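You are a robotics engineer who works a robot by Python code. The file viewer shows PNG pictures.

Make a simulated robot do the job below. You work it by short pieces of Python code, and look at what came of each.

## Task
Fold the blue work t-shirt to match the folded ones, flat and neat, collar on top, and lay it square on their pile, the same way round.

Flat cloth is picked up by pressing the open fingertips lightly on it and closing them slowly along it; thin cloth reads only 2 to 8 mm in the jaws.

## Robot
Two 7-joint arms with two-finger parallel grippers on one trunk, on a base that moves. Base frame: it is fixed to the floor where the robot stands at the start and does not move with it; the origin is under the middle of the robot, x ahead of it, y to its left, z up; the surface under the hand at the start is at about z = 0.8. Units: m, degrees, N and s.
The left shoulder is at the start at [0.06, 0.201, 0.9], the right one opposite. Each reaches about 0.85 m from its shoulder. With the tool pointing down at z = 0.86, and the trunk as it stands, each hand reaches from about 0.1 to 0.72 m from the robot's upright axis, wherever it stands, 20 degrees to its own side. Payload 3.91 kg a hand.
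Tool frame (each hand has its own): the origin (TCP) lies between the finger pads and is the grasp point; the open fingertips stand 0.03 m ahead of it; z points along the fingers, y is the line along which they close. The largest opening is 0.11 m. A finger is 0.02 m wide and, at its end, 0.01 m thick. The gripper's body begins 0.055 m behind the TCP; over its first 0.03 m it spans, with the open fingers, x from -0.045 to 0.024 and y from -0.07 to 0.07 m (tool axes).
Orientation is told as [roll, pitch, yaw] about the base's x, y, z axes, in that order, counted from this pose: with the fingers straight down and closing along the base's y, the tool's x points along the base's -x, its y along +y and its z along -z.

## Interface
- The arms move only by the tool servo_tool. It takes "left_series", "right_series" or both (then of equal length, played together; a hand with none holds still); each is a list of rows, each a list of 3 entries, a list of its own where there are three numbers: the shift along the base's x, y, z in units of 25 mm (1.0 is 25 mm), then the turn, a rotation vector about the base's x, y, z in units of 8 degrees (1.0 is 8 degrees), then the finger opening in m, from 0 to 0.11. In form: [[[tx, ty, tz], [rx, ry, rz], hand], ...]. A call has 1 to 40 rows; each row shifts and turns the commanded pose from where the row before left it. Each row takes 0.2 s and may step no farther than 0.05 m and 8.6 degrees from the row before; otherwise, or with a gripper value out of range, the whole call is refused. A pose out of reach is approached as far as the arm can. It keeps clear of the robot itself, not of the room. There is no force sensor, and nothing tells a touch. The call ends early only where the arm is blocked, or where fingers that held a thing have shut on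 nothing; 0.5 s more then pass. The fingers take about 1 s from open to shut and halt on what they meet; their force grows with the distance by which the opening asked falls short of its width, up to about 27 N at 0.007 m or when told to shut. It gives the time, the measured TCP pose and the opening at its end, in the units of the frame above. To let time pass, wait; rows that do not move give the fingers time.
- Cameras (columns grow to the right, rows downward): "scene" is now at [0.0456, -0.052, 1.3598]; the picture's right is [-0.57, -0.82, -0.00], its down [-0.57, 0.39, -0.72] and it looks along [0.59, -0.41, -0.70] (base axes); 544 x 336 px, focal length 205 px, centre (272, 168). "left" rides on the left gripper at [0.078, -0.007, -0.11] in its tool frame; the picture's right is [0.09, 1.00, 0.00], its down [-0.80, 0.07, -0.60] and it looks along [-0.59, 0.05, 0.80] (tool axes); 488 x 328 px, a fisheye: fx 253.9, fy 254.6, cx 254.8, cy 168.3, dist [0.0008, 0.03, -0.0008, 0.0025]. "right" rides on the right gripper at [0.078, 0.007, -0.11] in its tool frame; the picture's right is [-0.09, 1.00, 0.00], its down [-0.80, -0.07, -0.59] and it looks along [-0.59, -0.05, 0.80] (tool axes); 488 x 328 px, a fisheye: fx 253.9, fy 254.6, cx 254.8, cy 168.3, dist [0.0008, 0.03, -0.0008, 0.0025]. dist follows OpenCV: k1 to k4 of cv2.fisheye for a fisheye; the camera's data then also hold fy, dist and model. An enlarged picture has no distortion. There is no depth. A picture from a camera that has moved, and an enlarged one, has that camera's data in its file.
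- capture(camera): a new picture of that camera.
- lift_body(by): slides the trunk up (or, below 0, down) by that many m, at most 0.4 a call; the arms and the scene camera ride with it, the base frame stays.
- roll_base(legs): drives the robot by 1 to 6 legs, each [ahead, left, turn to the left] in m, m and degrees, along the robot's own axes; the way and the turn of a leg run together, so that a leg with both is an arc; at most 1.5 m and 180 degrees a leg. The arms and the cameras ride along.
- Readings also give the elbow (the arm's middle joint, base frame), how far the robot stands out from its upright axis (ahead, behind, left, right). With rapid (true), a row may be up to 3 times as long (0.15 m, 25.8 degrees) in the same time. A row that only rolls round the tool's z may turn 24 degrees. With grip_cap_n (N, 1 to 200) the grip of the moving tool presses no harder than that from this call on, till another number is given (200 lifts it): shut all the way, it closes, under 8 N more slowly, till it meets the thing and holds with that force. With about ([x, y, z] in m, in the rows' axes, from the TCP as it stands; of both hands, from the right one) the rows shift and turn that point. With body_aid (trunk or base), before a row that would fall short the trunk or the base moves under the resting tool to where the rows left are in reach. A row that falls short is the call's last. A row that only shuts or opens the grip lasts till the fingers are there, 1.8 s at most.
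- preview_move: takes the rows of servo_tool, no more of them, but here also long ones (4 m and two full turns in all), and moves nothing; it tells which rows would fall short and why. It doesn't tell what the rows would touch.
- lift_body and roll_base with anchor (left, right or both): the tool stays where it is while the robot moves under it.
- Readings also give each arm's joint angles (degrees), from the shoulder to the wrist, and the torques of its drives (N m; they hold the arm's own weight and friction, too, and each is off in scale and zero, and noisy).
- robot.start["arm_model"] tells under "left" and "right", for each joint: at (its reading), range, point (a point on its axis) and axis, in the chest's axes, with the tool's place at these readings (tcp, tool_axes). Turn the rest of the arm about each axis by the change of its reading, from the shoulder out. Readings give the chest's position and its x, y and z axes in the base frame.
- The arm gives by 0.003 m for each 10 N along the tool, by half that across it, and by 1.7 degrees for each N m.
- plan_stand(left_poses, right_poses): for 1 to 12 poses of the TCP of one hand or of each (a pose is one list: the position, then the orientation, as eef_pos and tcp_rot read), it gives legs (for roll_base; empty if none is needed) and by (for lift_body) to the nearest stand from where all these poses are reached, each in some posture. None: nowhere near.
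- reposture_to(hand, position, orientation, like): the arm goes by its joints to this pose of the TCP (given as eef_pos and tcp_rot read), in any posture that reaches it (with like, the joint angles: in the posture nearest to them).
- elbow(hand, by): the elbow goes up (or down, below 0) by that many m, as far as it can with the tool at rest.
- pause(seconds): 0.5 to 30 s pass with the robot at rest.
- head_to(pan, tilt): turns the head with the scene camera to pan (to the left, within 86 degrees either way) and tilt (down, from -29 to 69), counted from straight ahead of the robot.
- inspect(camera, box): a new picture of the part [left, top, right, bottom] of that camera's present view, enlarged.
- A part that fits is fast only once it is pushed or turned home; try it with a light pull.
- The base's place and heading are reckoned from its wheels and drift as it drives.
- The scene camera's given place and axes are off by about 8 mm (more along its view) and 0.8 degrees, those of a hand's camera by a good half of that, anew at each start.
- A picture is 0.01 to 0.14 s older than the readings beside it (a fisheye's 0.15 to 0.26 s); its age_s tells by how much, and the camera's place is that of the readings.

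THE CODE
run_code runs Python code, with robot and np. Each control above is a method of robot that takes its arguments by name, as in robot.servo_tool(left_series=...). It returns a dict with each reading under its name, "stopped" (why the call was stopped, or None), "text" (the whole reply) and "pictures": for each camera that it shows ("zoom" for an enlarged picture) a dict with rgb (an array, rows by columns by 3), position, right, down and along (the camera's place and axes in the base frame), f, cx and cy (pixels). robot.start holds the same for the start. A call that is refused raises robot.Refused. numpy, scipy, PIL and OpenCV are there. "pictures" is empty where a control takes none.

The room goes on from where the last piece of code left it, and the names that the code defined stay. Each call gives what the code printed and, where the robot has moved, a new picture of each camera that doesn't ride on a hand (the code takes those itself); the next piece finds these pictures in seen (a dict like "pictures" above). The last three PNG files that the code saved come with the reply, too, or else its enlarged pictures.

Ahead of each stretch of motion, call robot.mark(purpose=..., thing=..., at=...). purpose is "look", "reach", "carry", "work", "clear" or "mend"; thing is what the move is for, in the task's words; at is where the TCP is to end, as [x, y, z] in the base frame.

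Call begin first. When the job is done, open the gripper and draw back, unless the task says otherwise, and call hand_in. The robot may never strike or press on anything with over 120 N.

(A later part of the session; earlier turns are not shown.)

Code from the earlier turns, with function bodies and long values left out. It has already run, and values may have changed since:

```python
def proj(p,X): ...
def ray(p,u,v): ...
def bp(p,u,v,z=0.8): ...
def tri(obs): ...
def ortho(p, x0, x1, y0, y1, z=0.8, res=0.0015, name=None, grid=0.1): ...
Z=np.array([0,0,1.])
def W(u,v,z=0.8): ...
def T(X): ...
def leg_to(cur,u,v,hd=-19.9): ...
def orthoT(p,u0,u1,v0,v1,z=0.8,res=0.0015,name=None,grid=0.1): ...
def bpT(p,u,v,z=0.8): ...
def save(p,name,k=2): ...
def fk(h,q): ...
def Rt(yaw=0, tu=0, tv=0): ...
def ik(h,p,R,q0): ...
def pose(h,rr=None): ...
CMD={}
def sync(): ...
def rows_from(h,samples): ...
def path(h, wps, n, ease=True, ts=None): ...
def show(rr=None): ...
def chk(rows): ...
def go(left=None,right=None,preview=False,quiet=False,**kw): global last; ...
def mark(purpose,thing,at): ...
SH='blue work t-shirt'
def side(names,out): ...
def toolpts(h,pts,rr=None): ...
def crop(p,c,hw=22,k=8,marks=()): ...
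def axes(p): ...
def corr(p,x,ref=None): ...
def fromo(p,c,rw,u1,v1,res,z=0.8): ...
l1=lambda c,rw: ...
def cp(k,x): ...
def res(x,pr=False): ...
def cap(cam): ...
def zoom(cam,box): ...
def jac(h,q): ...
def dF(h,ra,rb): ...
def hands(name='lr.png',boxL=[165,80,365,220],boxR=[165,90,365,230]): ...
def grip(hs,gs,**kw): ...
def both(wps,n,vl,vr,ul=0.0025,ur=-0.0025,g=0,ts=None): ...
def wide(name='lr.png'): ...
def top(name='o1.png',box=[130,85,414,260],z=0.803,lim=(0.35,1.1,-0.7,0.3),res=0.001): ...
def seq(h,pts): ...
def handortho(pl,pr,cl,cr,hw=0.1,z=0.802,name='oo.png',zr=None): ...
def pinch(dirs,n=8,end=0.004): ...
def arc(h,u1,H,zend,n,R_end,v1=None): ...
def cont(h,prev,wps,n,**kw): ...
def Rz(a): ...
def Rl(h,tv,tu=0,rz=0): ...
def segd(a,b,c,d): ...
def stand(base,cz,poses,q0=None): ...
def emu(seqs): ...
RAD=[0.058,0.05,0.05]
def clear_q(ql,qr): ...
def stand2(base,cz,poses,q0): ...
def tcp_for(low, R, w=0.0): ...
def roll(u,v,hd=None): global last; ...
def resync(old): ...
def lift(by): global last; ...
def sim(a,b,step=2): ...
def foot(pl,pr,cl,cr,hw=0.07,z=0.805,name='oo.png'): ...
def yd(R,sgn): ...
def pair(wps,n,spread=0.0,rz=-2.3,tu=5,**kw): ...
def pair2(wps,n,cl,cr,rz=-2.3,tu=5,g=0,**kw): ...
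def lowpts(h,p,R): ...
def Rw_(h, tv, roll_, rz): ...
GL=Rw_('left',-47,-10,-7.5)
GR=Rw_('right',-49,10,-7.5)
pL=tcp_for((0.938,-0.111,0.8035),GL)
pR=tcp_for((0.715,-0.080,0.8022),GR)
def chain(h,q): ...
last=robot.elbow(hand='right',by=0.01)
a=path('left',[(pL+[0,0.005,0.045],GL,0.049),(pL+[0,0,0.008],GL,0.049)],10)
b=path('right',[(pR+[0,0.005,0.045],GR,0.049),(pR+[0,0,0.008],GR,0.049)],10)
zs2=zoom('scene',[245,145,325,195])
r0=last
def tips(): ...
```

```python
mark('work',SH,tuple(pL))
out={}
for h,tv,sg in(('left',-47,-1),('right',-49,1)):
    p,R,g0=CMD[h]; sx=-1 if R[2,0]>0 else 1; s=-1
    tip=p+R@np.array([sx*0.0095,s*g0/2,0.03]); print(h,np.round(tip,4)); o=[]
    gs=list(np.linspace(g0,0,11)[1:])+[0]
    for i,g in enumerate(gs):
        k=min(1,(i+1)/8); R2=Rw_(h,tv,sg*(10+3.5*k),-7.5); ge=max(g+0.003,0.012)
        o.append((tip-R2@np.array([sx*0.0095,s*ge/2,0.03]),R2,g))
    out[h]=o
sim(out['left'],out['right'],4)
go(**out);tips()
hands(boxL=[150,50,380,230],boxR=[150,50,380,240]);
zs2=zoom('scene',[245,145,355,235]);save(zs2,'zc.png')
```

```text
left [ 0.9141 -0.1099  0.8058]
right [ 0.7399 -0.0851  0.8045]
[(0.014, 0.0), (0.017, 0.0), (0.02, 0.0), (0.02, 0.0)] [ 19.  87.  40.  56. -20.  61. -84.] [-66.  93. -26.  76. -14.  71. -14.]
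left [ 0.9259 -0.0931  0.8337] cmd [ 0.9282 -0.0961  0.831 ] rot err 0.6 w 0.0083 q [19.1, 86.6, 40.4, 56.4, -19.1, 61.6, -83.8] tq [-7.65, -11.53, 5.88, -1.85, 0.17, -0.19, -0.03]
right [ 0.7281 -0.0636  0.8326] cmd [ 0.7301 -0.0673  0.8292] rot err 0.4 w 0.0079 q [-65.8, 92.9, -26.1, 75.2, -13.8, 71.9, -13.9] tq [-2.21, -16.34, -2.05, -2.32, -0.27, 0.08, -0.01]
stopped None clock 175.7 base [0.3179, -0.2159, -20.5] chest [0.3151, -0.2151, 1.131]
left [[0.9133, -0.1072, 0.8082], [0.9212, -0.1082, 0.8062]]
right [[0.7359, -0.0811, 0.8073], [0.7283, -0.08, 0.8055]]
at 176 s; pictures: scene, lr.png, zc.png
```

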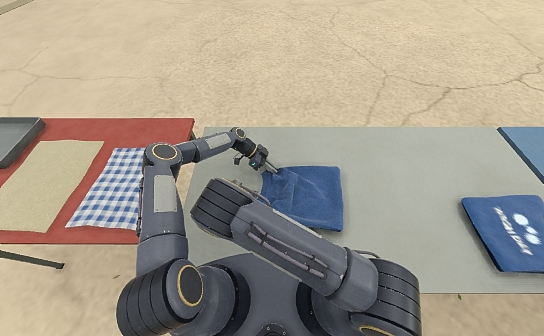

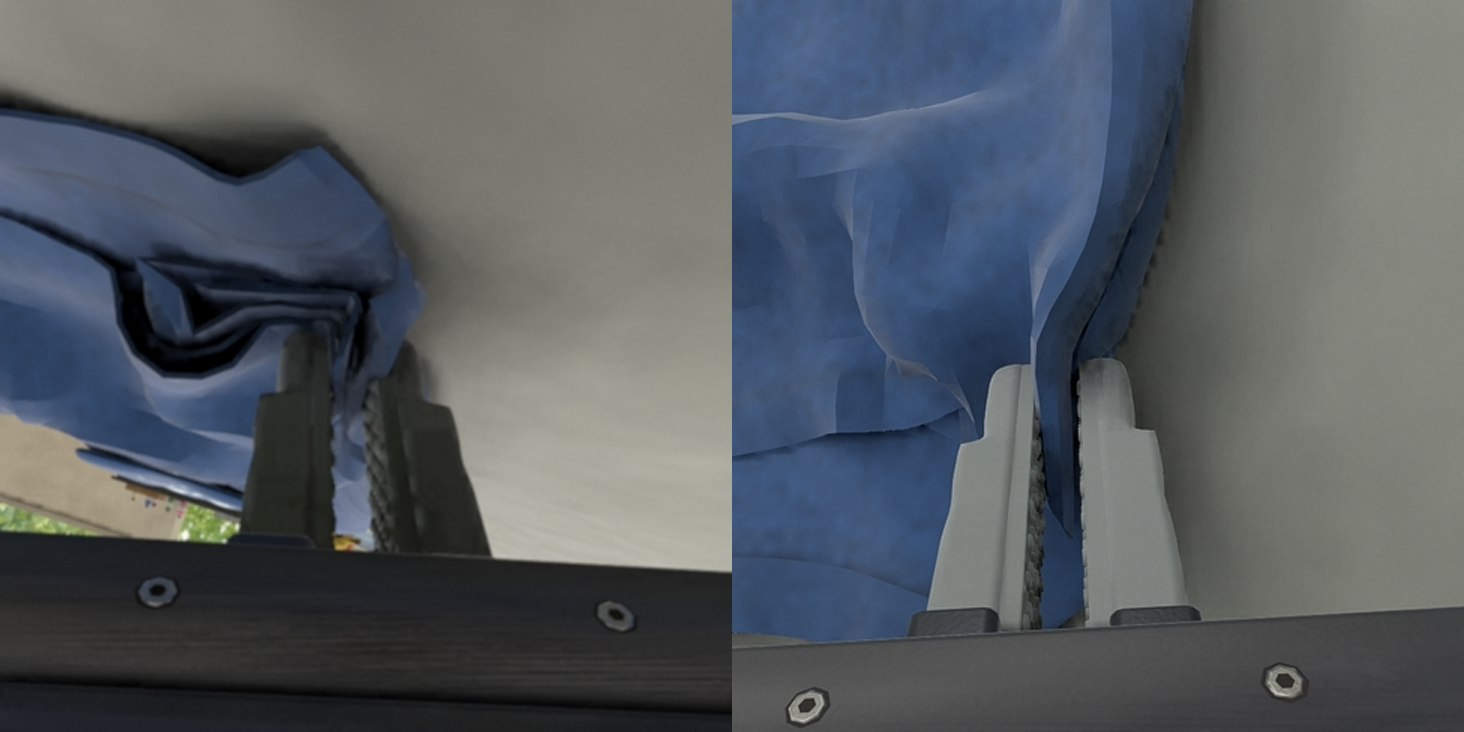

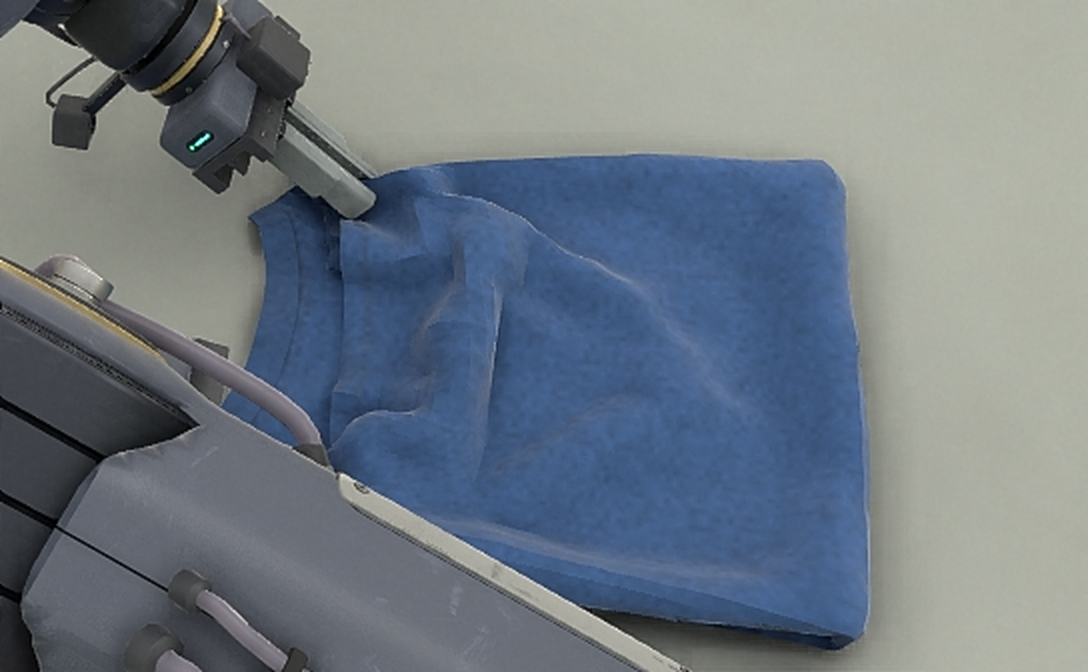

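```python
GP=np.array([0,0,0.024])
def gp(h): return CMD[h][0]+CMD[h][1]@GP
c0=(gp('left')+gp('right'))/2; d0=gp('left')-gp('right'); print(c0,d0,np.linalg.norm(d0),np.degrees(np.arctan2(d0[1],d0[0])))
def two(c,tv,rz,rl,sp,g=0):
    o=[]
    for h,sg in(('left',1),('right',-1)):
        t=tv[0 if h=='left' else 1] if isinstance(tv,tuple) else tv
        R=Rw_(h,t,-sg*rl,rz); p=np.array(c,float)+Rz(rz)@np.array([sg*sp/2,0,0])-R@GP; o.append((p,R,g))
    return o
def twopath(wps,n,**kw):
    W_=[two(*w) for w in wps]
    return path('left',[w[0] for w in W_],n,**kw),path('right',[w[1] for w in W_],n,**kw)
SP=0.192
a,b=twopath([((c0[0]-0.002,c0[1]-0.018,0.885),-38,-7.5,8,SP)],7)
go(a,b,preview=True);sim(a,b)
mark('carry',SH,(0.74,-1.15,0.87))
go(a,b)
wide()
zs2=zoom('scene',[245,145,355,235]);save(zs2,'zc.png')
```

```text
[ 0.82674465 -0.09938034  0.81447073] [ 0.19080105 -0.02728247  0.00123559] 0.192745689925975 -8.137512888975348
{'left_series': (np.float64(0.0151), np.float64(2.11)), 'right_series': (np.float64(0.0156), np.float64(2.46))}
every row is in reach
[(0.022, 0.0), (0.032, 0.0), (0.047, 0.0), (0.054, 0.0), (0.054, 0.0)] [ 12.  75.  38.  67. -23.  56. -74.] [-65.  74. -26.  92. -15.  62. -22.]
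left [ 0.922  -0.112   0.9053] cmd [ 0.9245 -0.1156  0.9037] rot err 0.4 w 0.0079 q [13.2, 74.2, 38.9, 67.3, -23.9, 56.6, -73.5] tq [-9.06, -12.17, 8.28, -3.2, 0.62, -0.34, -0.06]
right [ 0.727  -0.0867  0.9061] cmd [ 0.7289 -0.0899  0.9037] rot err 0.6 w 0.0079 q [-64.4, 73.5, -25.2, 91.6, -15.3, 63.0, -21.4] tq [-3.24, -15.64, -1.93, -2.87, -0.39, 0.57, 0.06]
stopped None clock 177.6 base [0.3179, -0.2159, -20.5] chest [0.3155, -0.2156, 1.1315]
at 178 s; pictures: scene, lr.png, zc.png
```

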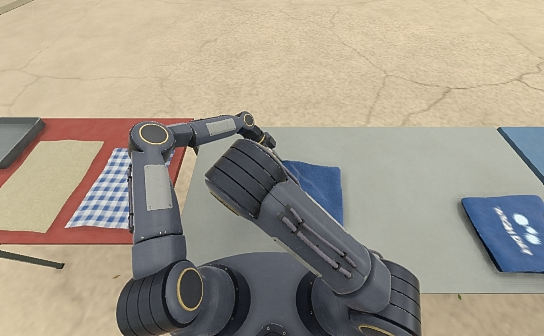

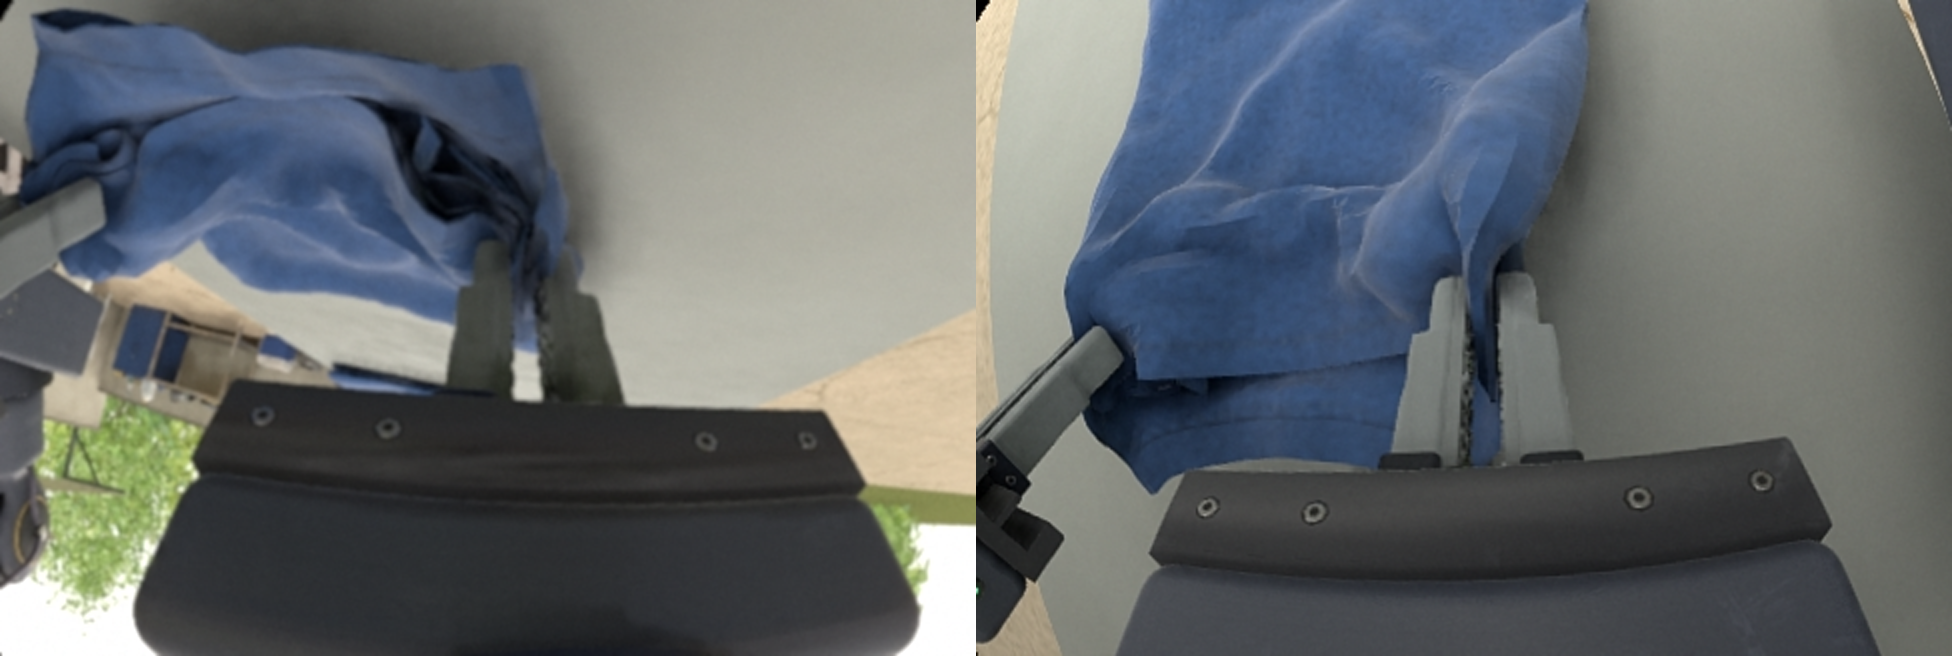

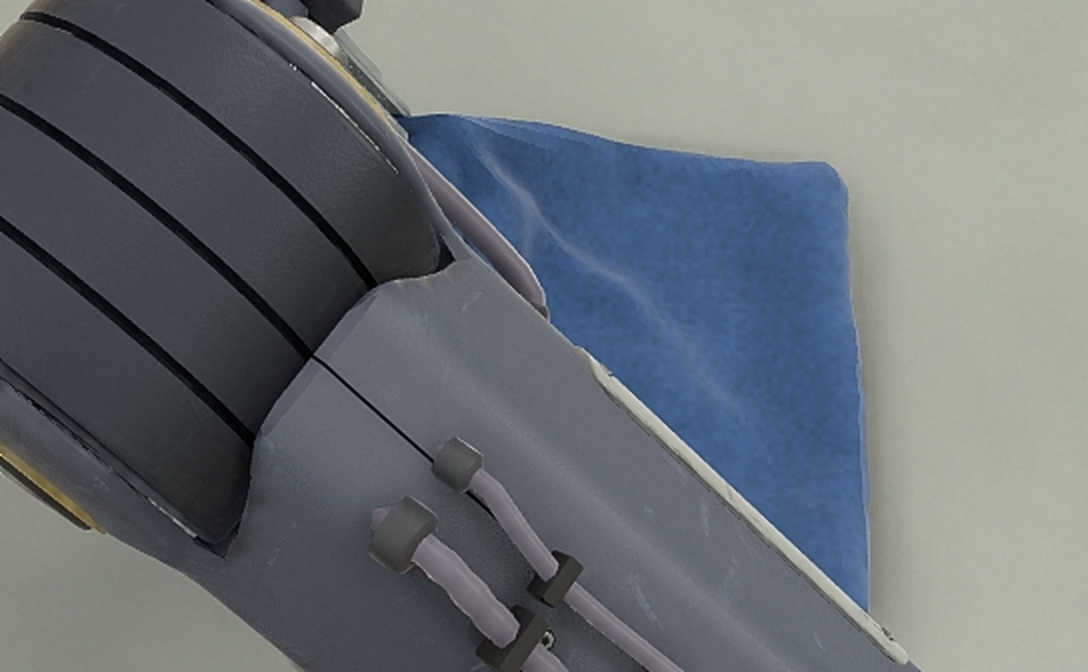

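```python
SP=0.198
def chainsim(steps):
    q={h:np.array(last[h+'_joint angles']) for h in('left','right')}
    for name,base,c,tv,rz in steps:
        l,r_=two(c,tv,rz,4,SP)
        q,es,cl=stand2(base,1.131,{'left':l[:2],'right':r_[:2]},q)
        print(name,base,c,tv,[float(e) for e in es],cl,np.round(q['left']),np.round(q['right']),chain('right',q['right'])[1])
B_=(0.372,-0.095,-0.6);C1=(0.2,-0.855,-0.6);C2=(0.2,-1.14,-0.6)
chainsim([('l1',B_,(0.823,-0.115,0.98),-20,-4),('l2',B_,(0.82,-0.09,1.07),0,-1),('hang',B_,(0.82,-0.055,1.15),20,1),('hangC',C1,(0.648,-0.815,1.15),20,1),
('mid',C1,(0.648,-0.87,1.08),28,1),('mid',C1,(0.648,-0.93,1.02),35,1),('mid',(0.2,-1.0,-0.6),(0.648,-0.93,1.02),35,1),('mid2',C2,(0.648,-0.93,1.02),35,1),('m3',C2,(0.648,-1.03,0.93),48,1),('end',C2,(0.648,-1.13,0.86),(64,54),1),('end',C2,(0.648,-1.19,0.9),(60,54),1)])
```

```text
l1 (0.372, -0.095, -0.6) (0.823, -0.115, 0.98) -20 [0.0, 0.0] (np.float64(0.055), (1, 1)) [ -0.  60.  33.  69. -30.  64. -57.] [-62.  48. -24. 105. -16.  57. -33.] [ 0.176 -0.068  0.289]
l2 (0.372, -0.095, -0.6) (0.82, -0.09, 1.07) 0 [0.0, 0.0] (np.float64(0.05), (1, 1)) [-13.  55.  26.  59. -36.  86. -50.] [-59.  28. -20. 108. -10.  56. -44.] [ 0.14  -0.175  0.328]
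hang (0.372, -0.095, -0.6) (0.82, -0.055, 1.15) 20 [0.0, 0.0] (np.float64(0.033), (1, 2)) [-24.  57.  19.  44. -46. 109. -54.] [-54.  17. -16. 105.   3.  56. -57.] [ 0.117 -0.236  0.332]
hangC (0.2, -0.855, -0.6) (0.648, -0.815, 1.15) 20 [0.0, 0.0] (np.float64(0.033), (1, 2)) [-24.  57.  19.  44. -46. 109. -54.] [-54.  17. -16. 105.   3.  56. -57.] [ 0.117 -0.236  0.332]
mid (0.2, -0.855, -0.6) (0.648, -0.87, 1.08) 28 [0.0, 0.0] (np.float64(0.047), (1, 2)) [-30.  70.  16.  38. -49. 109. -50.] [-39.  14. -17. 120.  16.  42. -81.] [ 0.123 -0.263  0.326]
mid (0.2, -0.855, -0.6) (0.648, -0.93, 1.02) 35 [2.1, 0.0] (np.float64(0.015), (1, 2)) [-42.  92. -39.  11.  -4. 114. -60.] [ -18.   17.  -15.  127.   33.   38. -116.] [ 0.154 -0.282  0.314]
mid (0.2, -1.0, -0.6) (0.648, -0.93, 1.02) 35 [0.0, 0.0] (np.float64(-0.002), (1, 1)) [-46.  71. -43.  57.  -9.  86. -67.] [ -36.   30.   -8.  121.   40.   25. -100.] [ 0.194 -0.207  0.31 ]
mid2 (0.2, -1.14, -0.6) (0.648, -0.93, 1.02) 35 [0.0, 0.0] (np.float64(-0.017), (0, 1)) [-40.  61. -48.  73. -14.  71. -76.] [-54.  45. -10. 104.  41.  24. -83.] [ 0.2   -0.1    0.291]
m3 (0.2, -1.14, -0.6) (0.648, -1.03, 0.93) 48 [0.0, 0.0] (np.float64(-0.028), (0, 1)) [-44.  84. -45.  59. -13.  80. -62.] [ -39.   53.  -20.  121.  102.   40. -164.] [ 0.267 -0.109  0.251]
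end (0.2, -1.14, -0.6) (0.648, -1.13, 0.86) (64, 54) [5.9, 0.0] (np.float64(-0.004), (1, 2)) [-34. 116. -64.   5.  -2. 114. -59.] [  29.   64.   26.  122.   62.   11. -171.] [ 0.326 -0.388  0.089]
end (0.2, -1.14, -0.6) (0.648, -1.19, 0.9) (60, 54) [22.9, 0.0] (np.float64(0.006), (1, 2)) [-40. 111. -60.   6.   0. 114. -59.] [  27.   49.   17.  124.   53.   26. -160.] [ 0.285 -0.387  0.168]
at 178 s; pictures: none, as the robot has not moved
```

```python
def arm_geo(h,pl,Rl_,phi):
    S_=np.array([0.059,0.2015 if h=='left' else -0.2015,0]); Wp=pl-0.205*Rl_[:,2]; d=Wp-S_; D=np.linalg.norm(d); L1,L2=0.338,0.312
    if D>0.648: return None
    e=d/D; a_=(L1**2-L2**2+D**2)/(2*D); r_=np.sqrt(max(L1**2-a_**2,0)); up=Z-e*e[2]; up/=np.linalg.norm(up); lf=np.cross(up,e)
    E=S_+a_*e+r_*(np.cos(np.radians(phi))*up+np.sin(np.radians(phi))*lf)
    f=(Wp-E)/L2; j6=np.degrees(np.arccos(np.clip(f@Rl_[:,2],-1,1))); flex=np.degrees(np.arccos(np.clip(f@(E-S_)/L1,-1,1)))
    return [S_,E,Wp,pl-0.07*Rl_[:,2]],j6,flex
def segd2(a,b,c,d):
    s=np.linspace(0,1,12); return np.linalg.norm((a+(b-a)*s[:,None])[:,None]-(c+(d-c)*s[:,None])[None],axis=2).min()
def evalst(base,c,tv,rz=1,cz=1.131,pl_=15,pr_=-15):
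    B=Rz(base[2]); g=[]
    for h,(p,R,_),phi in zip(('left','right'),two(c,tv,rz,4,SP),(pl_,pr_)):
        x=arm_geo(h,B.T@(p-[base[0],base[1],cz]),B.T@R,phi)
        if x is None: return None
        g.append(x)
    m=min(segd2(g[0][0][i],g[0][0][i+1],g[1][0][j],g[1][0][j+1])-RAD[i]-RAD[j] for i in range(3) for j in range(3))
    return round(float(m),3),int(g[0][1]),int(g[0][2]),int(g[1][1]),int(g[1][2])
PATH=[((0.648,-0.815,1.15),12),((0.648,-0.88,1.07),24),((0.648,-0.95,1.0),35),((0.648,-1.03,0.93),46),((0.648,-1.13,0.86),56),((0.648,-1.18,0.9),52)]
for hd_ in(0,-15,-25,-35):
  for ub in(0.16,0.21):
    print('heading',hd_,'u',ub)
    for c,tv in PATH:
        ok=[]
        for vb in np.arange(-1.35,-0.6,0.02):
            e=evalst((ub,vb,hd_),c,tv)
            if e and e[0]>=0.035 and e[1]<=108 and e[2]>=24 and e[4]>=24 and e[4]<=140 and e[3]<=108: ok.append(round(float(vb),2))
        print('   ',c[1],(ok[0],ok[-1]) if ok else None,end='')
    print()
```

```text
heading 0 u 0.16
    -0.815 None    -0.88 None    -0.95 None    -1.03 (-1.35, -1.09)    -1.13 (-1.35, -1.23)    -1.18 (-1.35, -1.25)
heading 0 u 0.21
    -0.815 None    -0.88 (-0.95, -0.81)    -0.95 (-1.25, -0.89)    -1.03 (-1.35, -1.01)    -1.13 (-1.35, -1.15)    -1.18 (-1.35, -1.17)
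heading -15 u 0.16
    -0.815 None    -0.88 (-0.93, -0.79)    -0.95 (-1.23, -0.87)    -1.03 (-1.35, -0.99)    -1.13 (-1.35, -1.13)    -1.18 (-1.35, -1.15)
heading -15 u 0.21
    -0.815 (-0.81, -0.67)    -0.88 (-1.03, -0.75)    -0.95 (-1.21, -0.83)    -1.03 (-1.35, -0.93)    -1.13 (-1.35, -1.07)    -1.18 (-1.35, -1.11)
heading -25 u 0.16
    -0.815 (-0.75, -0.67)    -0.88 (-0.97, -0.73)    -0.95 (-1.19, -0.83)    -1.03 (-1.33, -0.93)    -1.13 (-1.35, -1.07)    -1.18 (-1.35, -1.11)
heading -25 u 0.21
    -0.815 (-0.83, -0.63)    -0.88 (-1.03, -0.69)    -0.95 (-1.15, -0.79)    -1.03 (-1.29, -0.89)    -1.13 (-1.35, -1.03)    -1.18 (-1.35, -1.07)
heading -35 u 0.16
    -0.815 (-0.77, -0.63)    -0.88 (-0.99, -0.69)    -0.95 (-1.13, -0.77)    -1.03 (-1.27, -0.89)    -1.13 (-1.35, -1.03)    -1.18 (-1.35, -1.07)
heading -35 u 0.21
    -0.815 (-0.83, -0.61)    -0.88 (-0.99, -0.65)    -0.95 (-1.11, -0.75)    -1.03 (-1.25, -0.85)    -1.13 (-1.35, -0.99)    -1.18 (-1.35, -1.03)
at 178 s; pictures: none, as the robot has not moved
```

```python
a,b=twopath([((0.818,-0.105,0.98),-22,-2,5,SP),((0.808,-0.07,1.07),-8,5,4,SP),((0.797,-0.02,1.14),4,11,4,SP)],18)
go(a,b,preview=True);sim(a,b)
```

```text
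{'left_series': (np.float64(0.0185), np.float64(3.02)), 'right_series': (np.float64(0.0175), np.float64(2.99))}
every row is in reach
[(0.057, 0.0), (0.064, 0.0), (0.065, 0.0), (0.064, 0.0), (0.064, 0.0), (0.063, 0.0), (0.063, 0.0), (0.064, 0.0), (0.064, 0.0), (0.063, 0.0)] [ -8.  42.  25.  65. -34.  93. -45.] [-62.  25. -15.  99.  -7.  67. -52.]
at 178 s; pictures: scene
```

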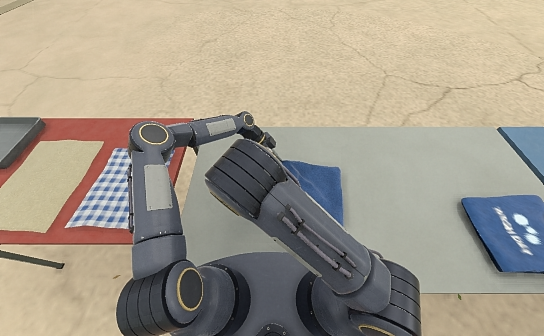

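```python
go(a,b)
print(clear_q(last['left_joint angles'],last['right_joint angles']))
La,Ra_=wide()
zs2=zoom('scene',[170,100,340,230]);save(zs2,'zc.png')
```

```text
left [8.9420e-01 3.0000e-04 1.1652e+00] cmd [ 0.8961 -0.0024  1.1639] rot err 0.4 w 0.0079 q [-8.2, 40.6, 23.8, 65.1, -32.7, 93.5, -45.8] tq [-6.58, -10.39, 5.05, -7.07, 0.06, -0.08, -0.05]
right [ 0.6971 -0.0383  1.1664] cmd [ 0.6985 -0.0409  1.1639] rot err 0.5 w 0.0079 q [-61.2, 25.1, -13.9, 97.5, -6.8, 67.5, -50.9] tq [-1.95, -8.6, 1.16, -6.34, 0.09, -0.08, -0.05]
stopped None clock 182.1 base [0.3179, -0.2159, -20.5] chest [0.3147, -0.216, 1.1307]
(np.float64(0.061), (1, 2))
at 183 s; pictures: scene, lr.png, zc.png
```

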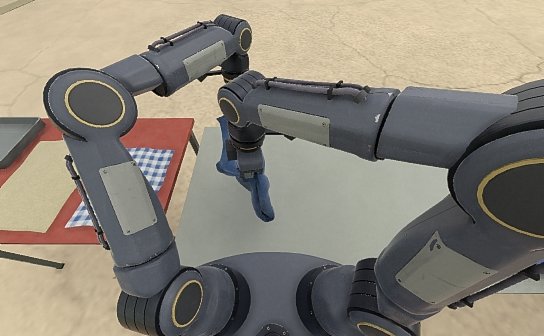

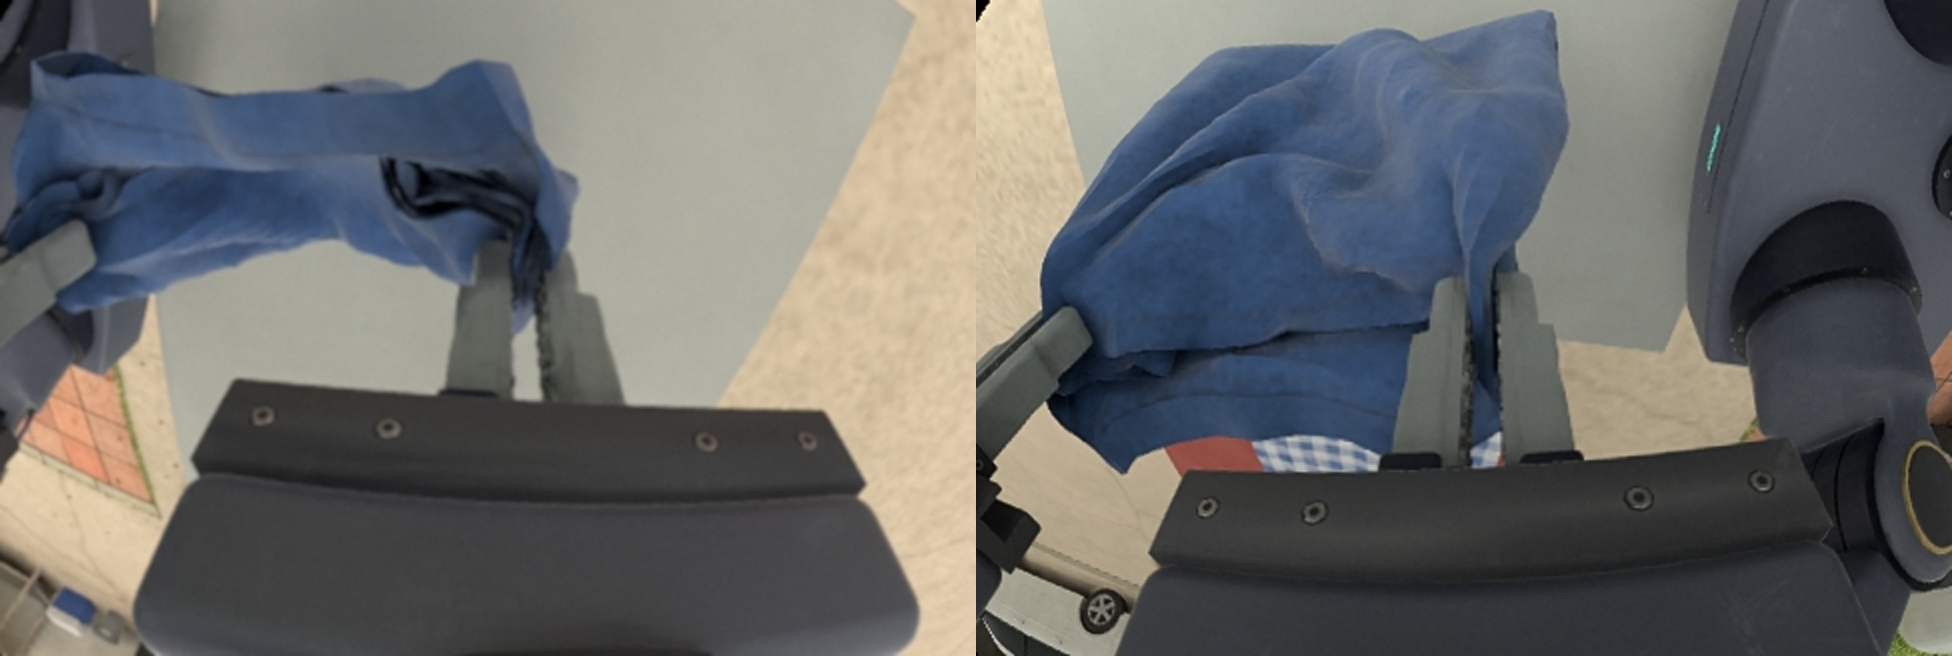

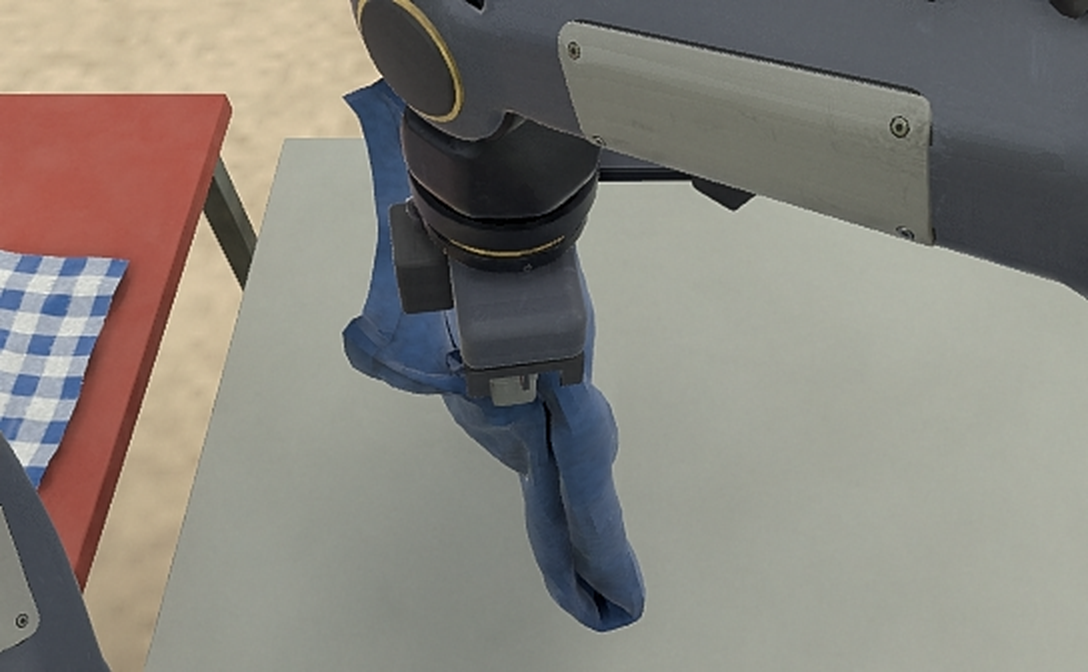

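```python
X,e=tri([(zs2,625/2,625/2),(Ra_,(1550-976)/2,13/2)]);print('fold near corner',T(X),e)
mark('carry',SH,(0.745,-0.81,1.164))
roll(0.21,-0.785,-35.0)
print((gp('left')+gp('right'))/2,gp('left')-gp('right'))
La,Ra_=wide()
```

```text
fold near corner [ 0.67340321 -0.09557888  0.85842446] [array([4.5, 0.8]), array([-1.2,  3.9])]
leg [ -0.067  -0.708 -14.5  ] at [ 0.2046 -0.7791]
left [ 0.7376 -0.8232  1.1649] cmd [ 0.7388 -0.8263  1.1636] rot err 0.4 w 0.0079 q [-8.2, 40.7, 23.7, 65.0, -32.7, 93.5, -45.7] tq [-6.8, -10.93, 4.92, -7.01, 0.12, -0.1, -0.04]
right [ 0.5369 -0.8087  1.1659] cmd [ 0.5377 -0.8115  1.1634] rot err 0.5 w 0.0079 q [-61.3, 25.1, -13.9, 97.6, -6.8, 67.4, -50.9] tq [-2.36, -8.78, 0.78, -6.53, 0.05, -0.08, 0.05]
stopped None clock 187.2 base [-0.0728, -0.8022, -35.7] chest [-0.0717, -0.8033, 1.1307]
[ 0.63835314 -0.81725407  1.1396    ] [ 0.197812   -0.01452678  0.0002    ]
at 187 s; pictures: scene, lr.png
```

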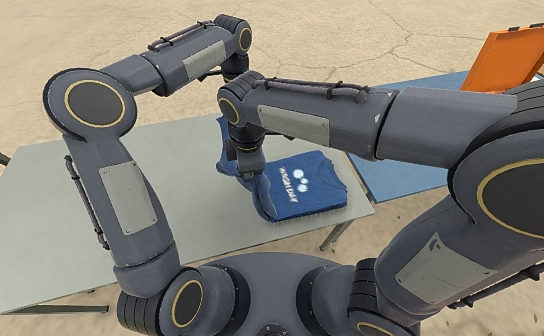

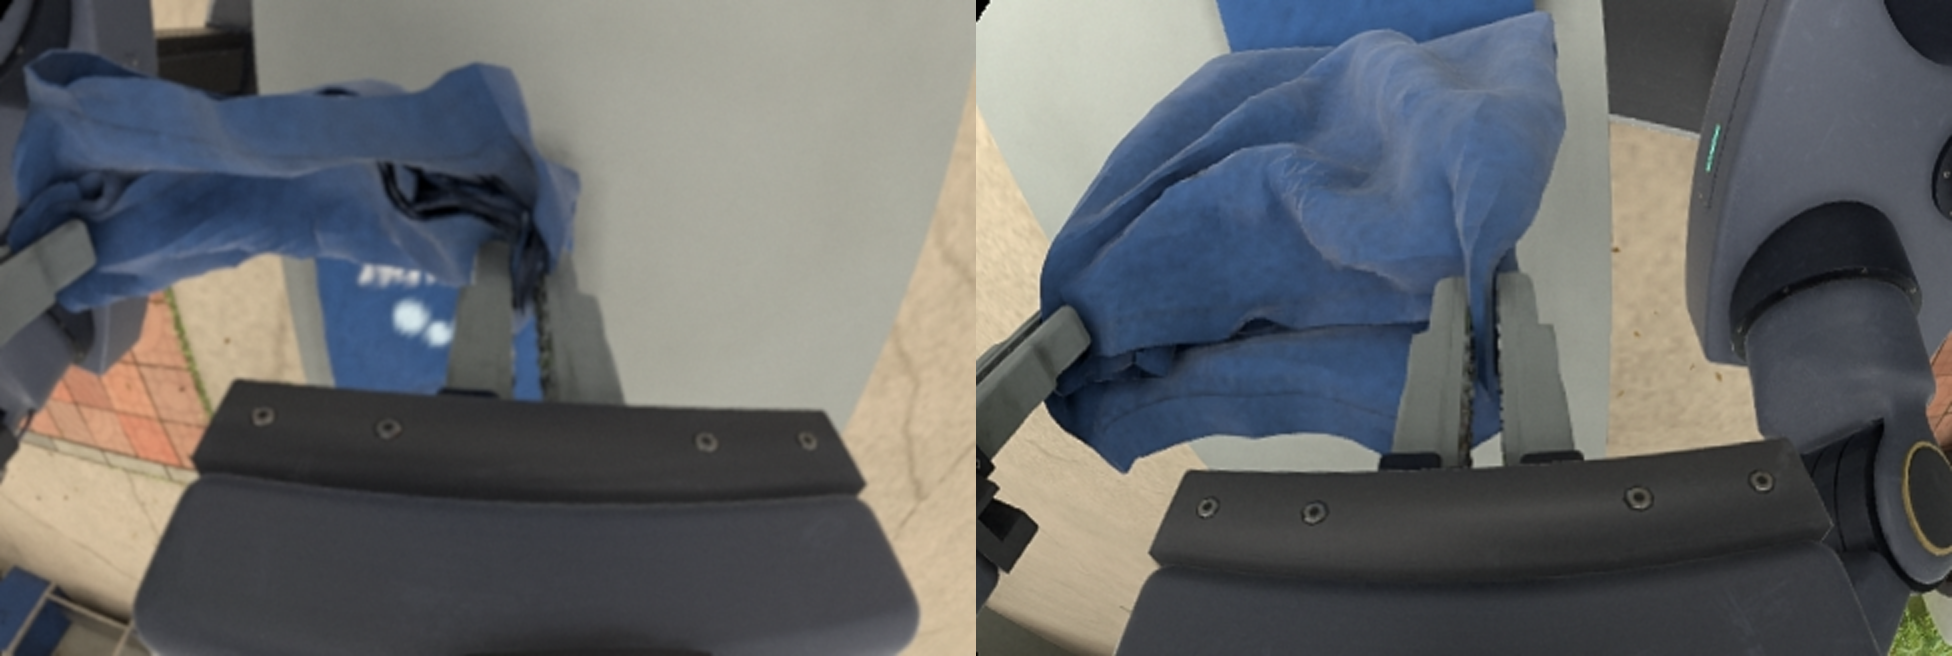

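```python
zp2=zoom('scene',[235,140,365,230]);save(zp2,'zp.png')
orthoT(zp2,0.42,0.9,-1.32,-0.72,z=0.828,res=0.0007,name='o2.png',grid=0.05)
zw=zoom('scene',[300,150,480,290]);save(zw,'zc.png')
S=cap('scene')
print('table edge',bpT(S,100,290),bpT(S,374,210),'leg',bpT(S,325,249,0))
for z in(0.84,0.86): print('fold far',bpT(La,578/2,178/2,z),bpT(Ra_,(1220-976)/2,56/2,z),'near',bpT(Ra_,(1550-976)/2,13/2,z))
```

```text
table edge [ 0.4481 -0.2617  0.8   ] [ 0.4552 -1.2685  0.8   ] leg [ 0.492  -1.2564  0.    ]
fold far [ 0.7752 -0.8635  0.84  ] [ 0.7792 -0.8901  0.84  ] near [ 0.4955 -0.8622  0.84  ]
fold far [ 0.7735 -0.8585  0.86  ] [ 0.7668 -0.8906  0.86  ] near [ 0.4965 -0.864   0.86  ]
at 188 s; pictures: zp.png, o2.png, zc.png
```

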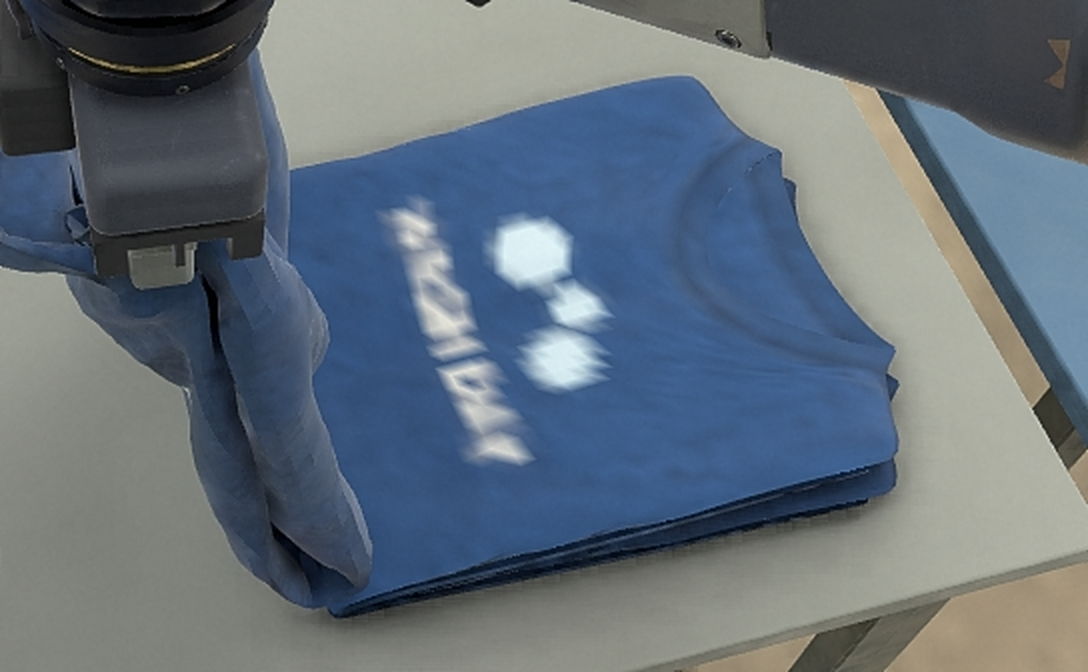

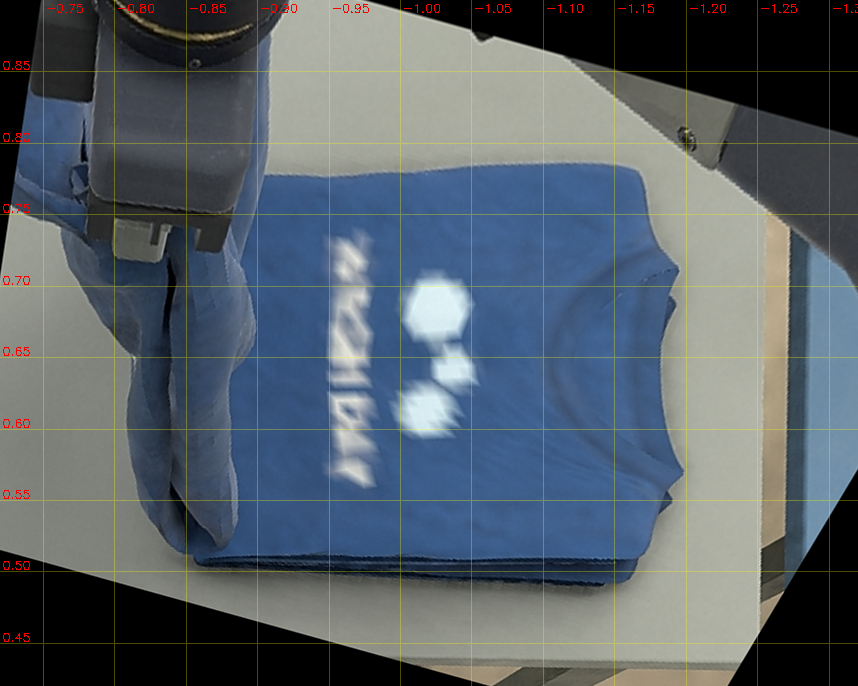

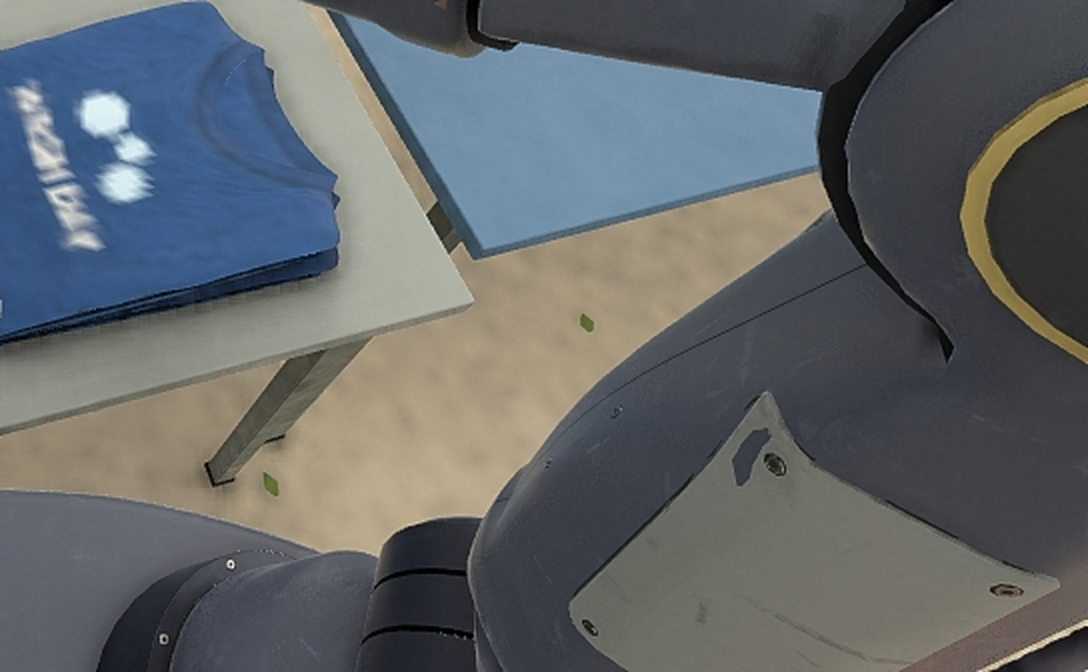

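```python
cur=T(np.r_[last['robot x, y, heading'][:2],0]);C1=(round(cur[0],3),round(cur[1],3),round(last['robot x, y, heading'][2]+19.9,1))
UC=0.648
for C2 in[(0.21,-1.05,-25),(0.21,-1.07,-28)]:
    chainsim([('a',C1,(0.644,-0.805,1.12),10,0),('b',C1,(UC,-0.86,1.095),18,1),('mid',C1,(UC,-0.905,1.072),24,1),('roll',((C1[0]+C2[0])/2,(C1[1]+C2[1])/2,(C1[2]+C2[2])/2),(UC,-0.905,1.072),24,1),('mid2',C2,(UC,-0.905,1.072),24,1),
     ('c',C2,(UC,-0.99,1.01),38,1),('d',C2,(UC,-1.06,0.93),50,1),('end',C2,(UC,-1.11,0.868),(58,55),1),('out',C2,(UC,-1.17,0.91),(50,50),1)])
    print()
```

```text
a (np.float64(0.205), np.float64(-0.779), -15.8) (0.644, -0.805, 1.12) 10 [0.0, 0.0] (np.float64(0.07), (1, 2)) [ -9.  43.  21.  65. -36.  95. -43.] [-56.  25. -12. 101.  -3.  60. -60.] [ 0.139 -0.194  0.329]
b (np.float64(0.205), np.float64(-0.779), -15.8) (0.648, -0.86, 1.095) 18 [0.0, 0.0] (np.float64(0.078), (1, 2)) [-18.  56.  17.  52. -40. 102. -39.] [-43.  21. -12. 109.   5.  53. -79.] [ 0.145 -0.233  0.326]
mid (np.float64(0.205), np.float64(-0.779), -15.8) (0.648, -0.905, 1.072) 24 [0.0, 0.0] (np.float64(0.074), (1, 2)) [-24.  68.  15.  38. -43. 109. -40.] [-32.  19. -13. 113.  12.  51. -95.] [ 0.153 -0.254  0.321]
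roll (np.float64(0.2075), np.float64(-0.9145000000000001), -20.4) (0.648, -0.905, 1.072) 24 [0.0, 0.0] (np.float64(0.078), (1, 2)) [ -8.  43.  12.  74. -41.  94. -40.] [-50.  32.  -7. 106.  14.  45. -78.] [ 0.173 -0.171  0.317]
mid2 (0.21, -1.05, -25) (0.648, -0.905, 1.072) 24 [0.0, 0.0] (np.float64(0.049), (0, 2)) [  8.  25.   6.  92. -43.  83. -51.] [-65.  47.  -5.  89.  16.  46. -64.] [ 0.161 -0.069  0.295]
c (0.21, -1.05, -25) (0.648, -0.99, 1.01) 38 [0.0, 0.0] (np.float64(0.088), (1, 2)) [ -5.  45.   4.  85. -48.  89. -35.] [-34.  46.  13. 107.  24.  28. -93.] [ 0.258 -0.154  0.27 ]
d (0.21, -1.05, -25) (0.648, -1.06, 0.93) 50 [0.0, 0.0] (np.float64(0.096), (1, 2)) [-11.  68.   1.  68. -50.  96. -29.] [  -2.   59.   26.  111.   23.   23. -118.] [ 0.35  -0.248  0.166]
end (0.21, -1.05, -25) (0.648, -1.11, 0.868) (58, 55) [0.0, 0.0] (np.float64(0.084), (1, 2)) [-15.  88.  -1.  46. -51. 105. -31.] [  11.   69.   25.  106.   18.   28. -129.] [ 0.369 -0.298  0.093]
out (0.21, -1.05, -25) (0.648, -1.17, 0.91) (50, 50) [0.0, 0.0] (np.float64(0.084), (1, 2)) [-18.  86.   2.  37. -48. 109. -34.] [  11.   56.   22.  108.   17.   35. -125.] [ 0.335 -0.316  0.158]

a (np.float64(0.205), np.float64(-0.779), -15.8) (0.644, -0.805, 1.12) 10 [0.0, 0.0] (np.float64(0.07), (1, 2)) [ -9.  43.  21.  65. -36.  95. -43.] [-56.  25. -12. 101.  -3.  60. -60.] [ 0.139 -0.194  0.329]
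b (np.float64(0.205), np.float64(-0.779), -15.8) (0.648, -0.86, 1.095) 18 [0.0, 0.0] (np.float64(0.078), (1, 2)) [-18.  56.  17.  52. -40. 102. -39.] [-43.  21. -12. 109.   5.  53. -79.] [ 0.145 -0.233  0.326]
mid (np.float64(0.205), np.float64(-0.779), -15.8) (0.648, -0.905, 1.072) 24 [0.0, 0.0] (np.float64(0.074), (1, 2)) [-24.  68.  15.  38. -43. 109. -40.] [-32.  19. -13. 113.  12.  51. -95.] [ 0.153 -0.254  0.321]
roll (np.float64(0.2075), np.float64(-0.9245000000000001), -21.9) (0.648, -0.905, 1.072) 24 [0.0, 0.0] (np.float64(0.077), (1, 2)) [ -6.  40.  11.  77. -41.  92. -40.] [-51.  34.  -7. 104.  15.  45. -77.] [ 0.175 -0.16   0.315]
mid2 (0.21, -1.07, -28) (0.648, -0.905, 1.072) 24 [0.0, 0.0] (np.float64(0.033), (0, 2)) [ 12.  21.   3.  95. -42.  80. -54.] [-68.  50.  -4.  84.  16.  47. -63.] [ 0.154 -0.047  0.286]
c (0.21, -1.07, -28) (0.648, -0.99, 1.01) 38 [0.0, 0.0] (np.float64(0.087), (1, 1)) [ -1.  40.   1.  90. -48.  86. -36.] [-39.  49.  14. 104.  23.  29. -91.] [ 0.257 -0.127  0.264]
d (0.21, -1.07, -28) (0.648, -1.06, 0.93) 50 [0.0, 0.0] (np.float64(0.098), (1, 2)) [ -8.  63.  -1.  75. -50.  93. -28.] [  -7.   62.   27.  109.   21.   22. -115.] [ 0.356 -0.217  0.161]
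end (0.21, -1.07, -28) (0.648, -1.11, 0.868) (58, 55) [0.0, 0.0] (np.float64(0.09), (1, 2)) [-11.  82.  -3.  56. -50. 101. -28.] [   6.   72.   26.  104.   17.   26. -126.] [ 0.379 -0.267  0.087]
out (0.21, -1.07, -28) (0.648, -1.17, 0.91) (50, 50) [0.0, 0.0] (np.float64(0.092), (1, 2)) [-14.  79.   1.  50. -47. 104. -30.] [   6.   59.   23.  107.   15.   34. -122.] [ 0.347 -0.29   0.152]
at 188 s; pictures: none, as the robot has not moved
```

```python
mark('carry',SH,(0.747,-1.13,0.882))
a,b=twopath([((0.645,-0.803,1.122),10,0,4,SP),((UC,-0.86,1.098),18,1,4,SP),((UC,-0.905,1.075),24,1,4,SP)],14,ts=[0,0.33,0.7,1])
go(a,b,preview=True);go(a,b)
La,Ra_=wide()
zp2=zoom('scene',[225,130,375,235]);save(zp2,'zp.png')
```

```text
{'left_series': (np.float64(0.018), np.float64(1.8)), 'right_series': (np.float64(0.019), np.float64(1.88))}
every row is in reach
left [ 0.7481 -0.9096  1.0986] cmd [ 0.7487 -0.913   1.0969] rot err 0.5 w 0.0079 q [-23.8, 65.8, 14.7, 40.0, -42.1, 108.2, -39.0] tq [-7.25, -13.64, 3.13, -6.72, -0.06, 0.07, -0.01]
right [ 0.5464 -0.9127  1.0995] cmd [ 0.5477 -0.9165  1.0969] rot err 0.4 w 0.0079 q [-31.9, 18.3, -11.0, 112.5, 10.9, 51.5, -92.3] tq [-3.0, -7.45, 1.86, -5.87, 0.39, -0.01, 0.03]
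stopped None clock 192.2 base [-0.0728, -0.8023, -35.7] chest [-0.0719, -0.8041, 1.1307]
at 192 s; pictures: scene, lr.png, zp.png
```

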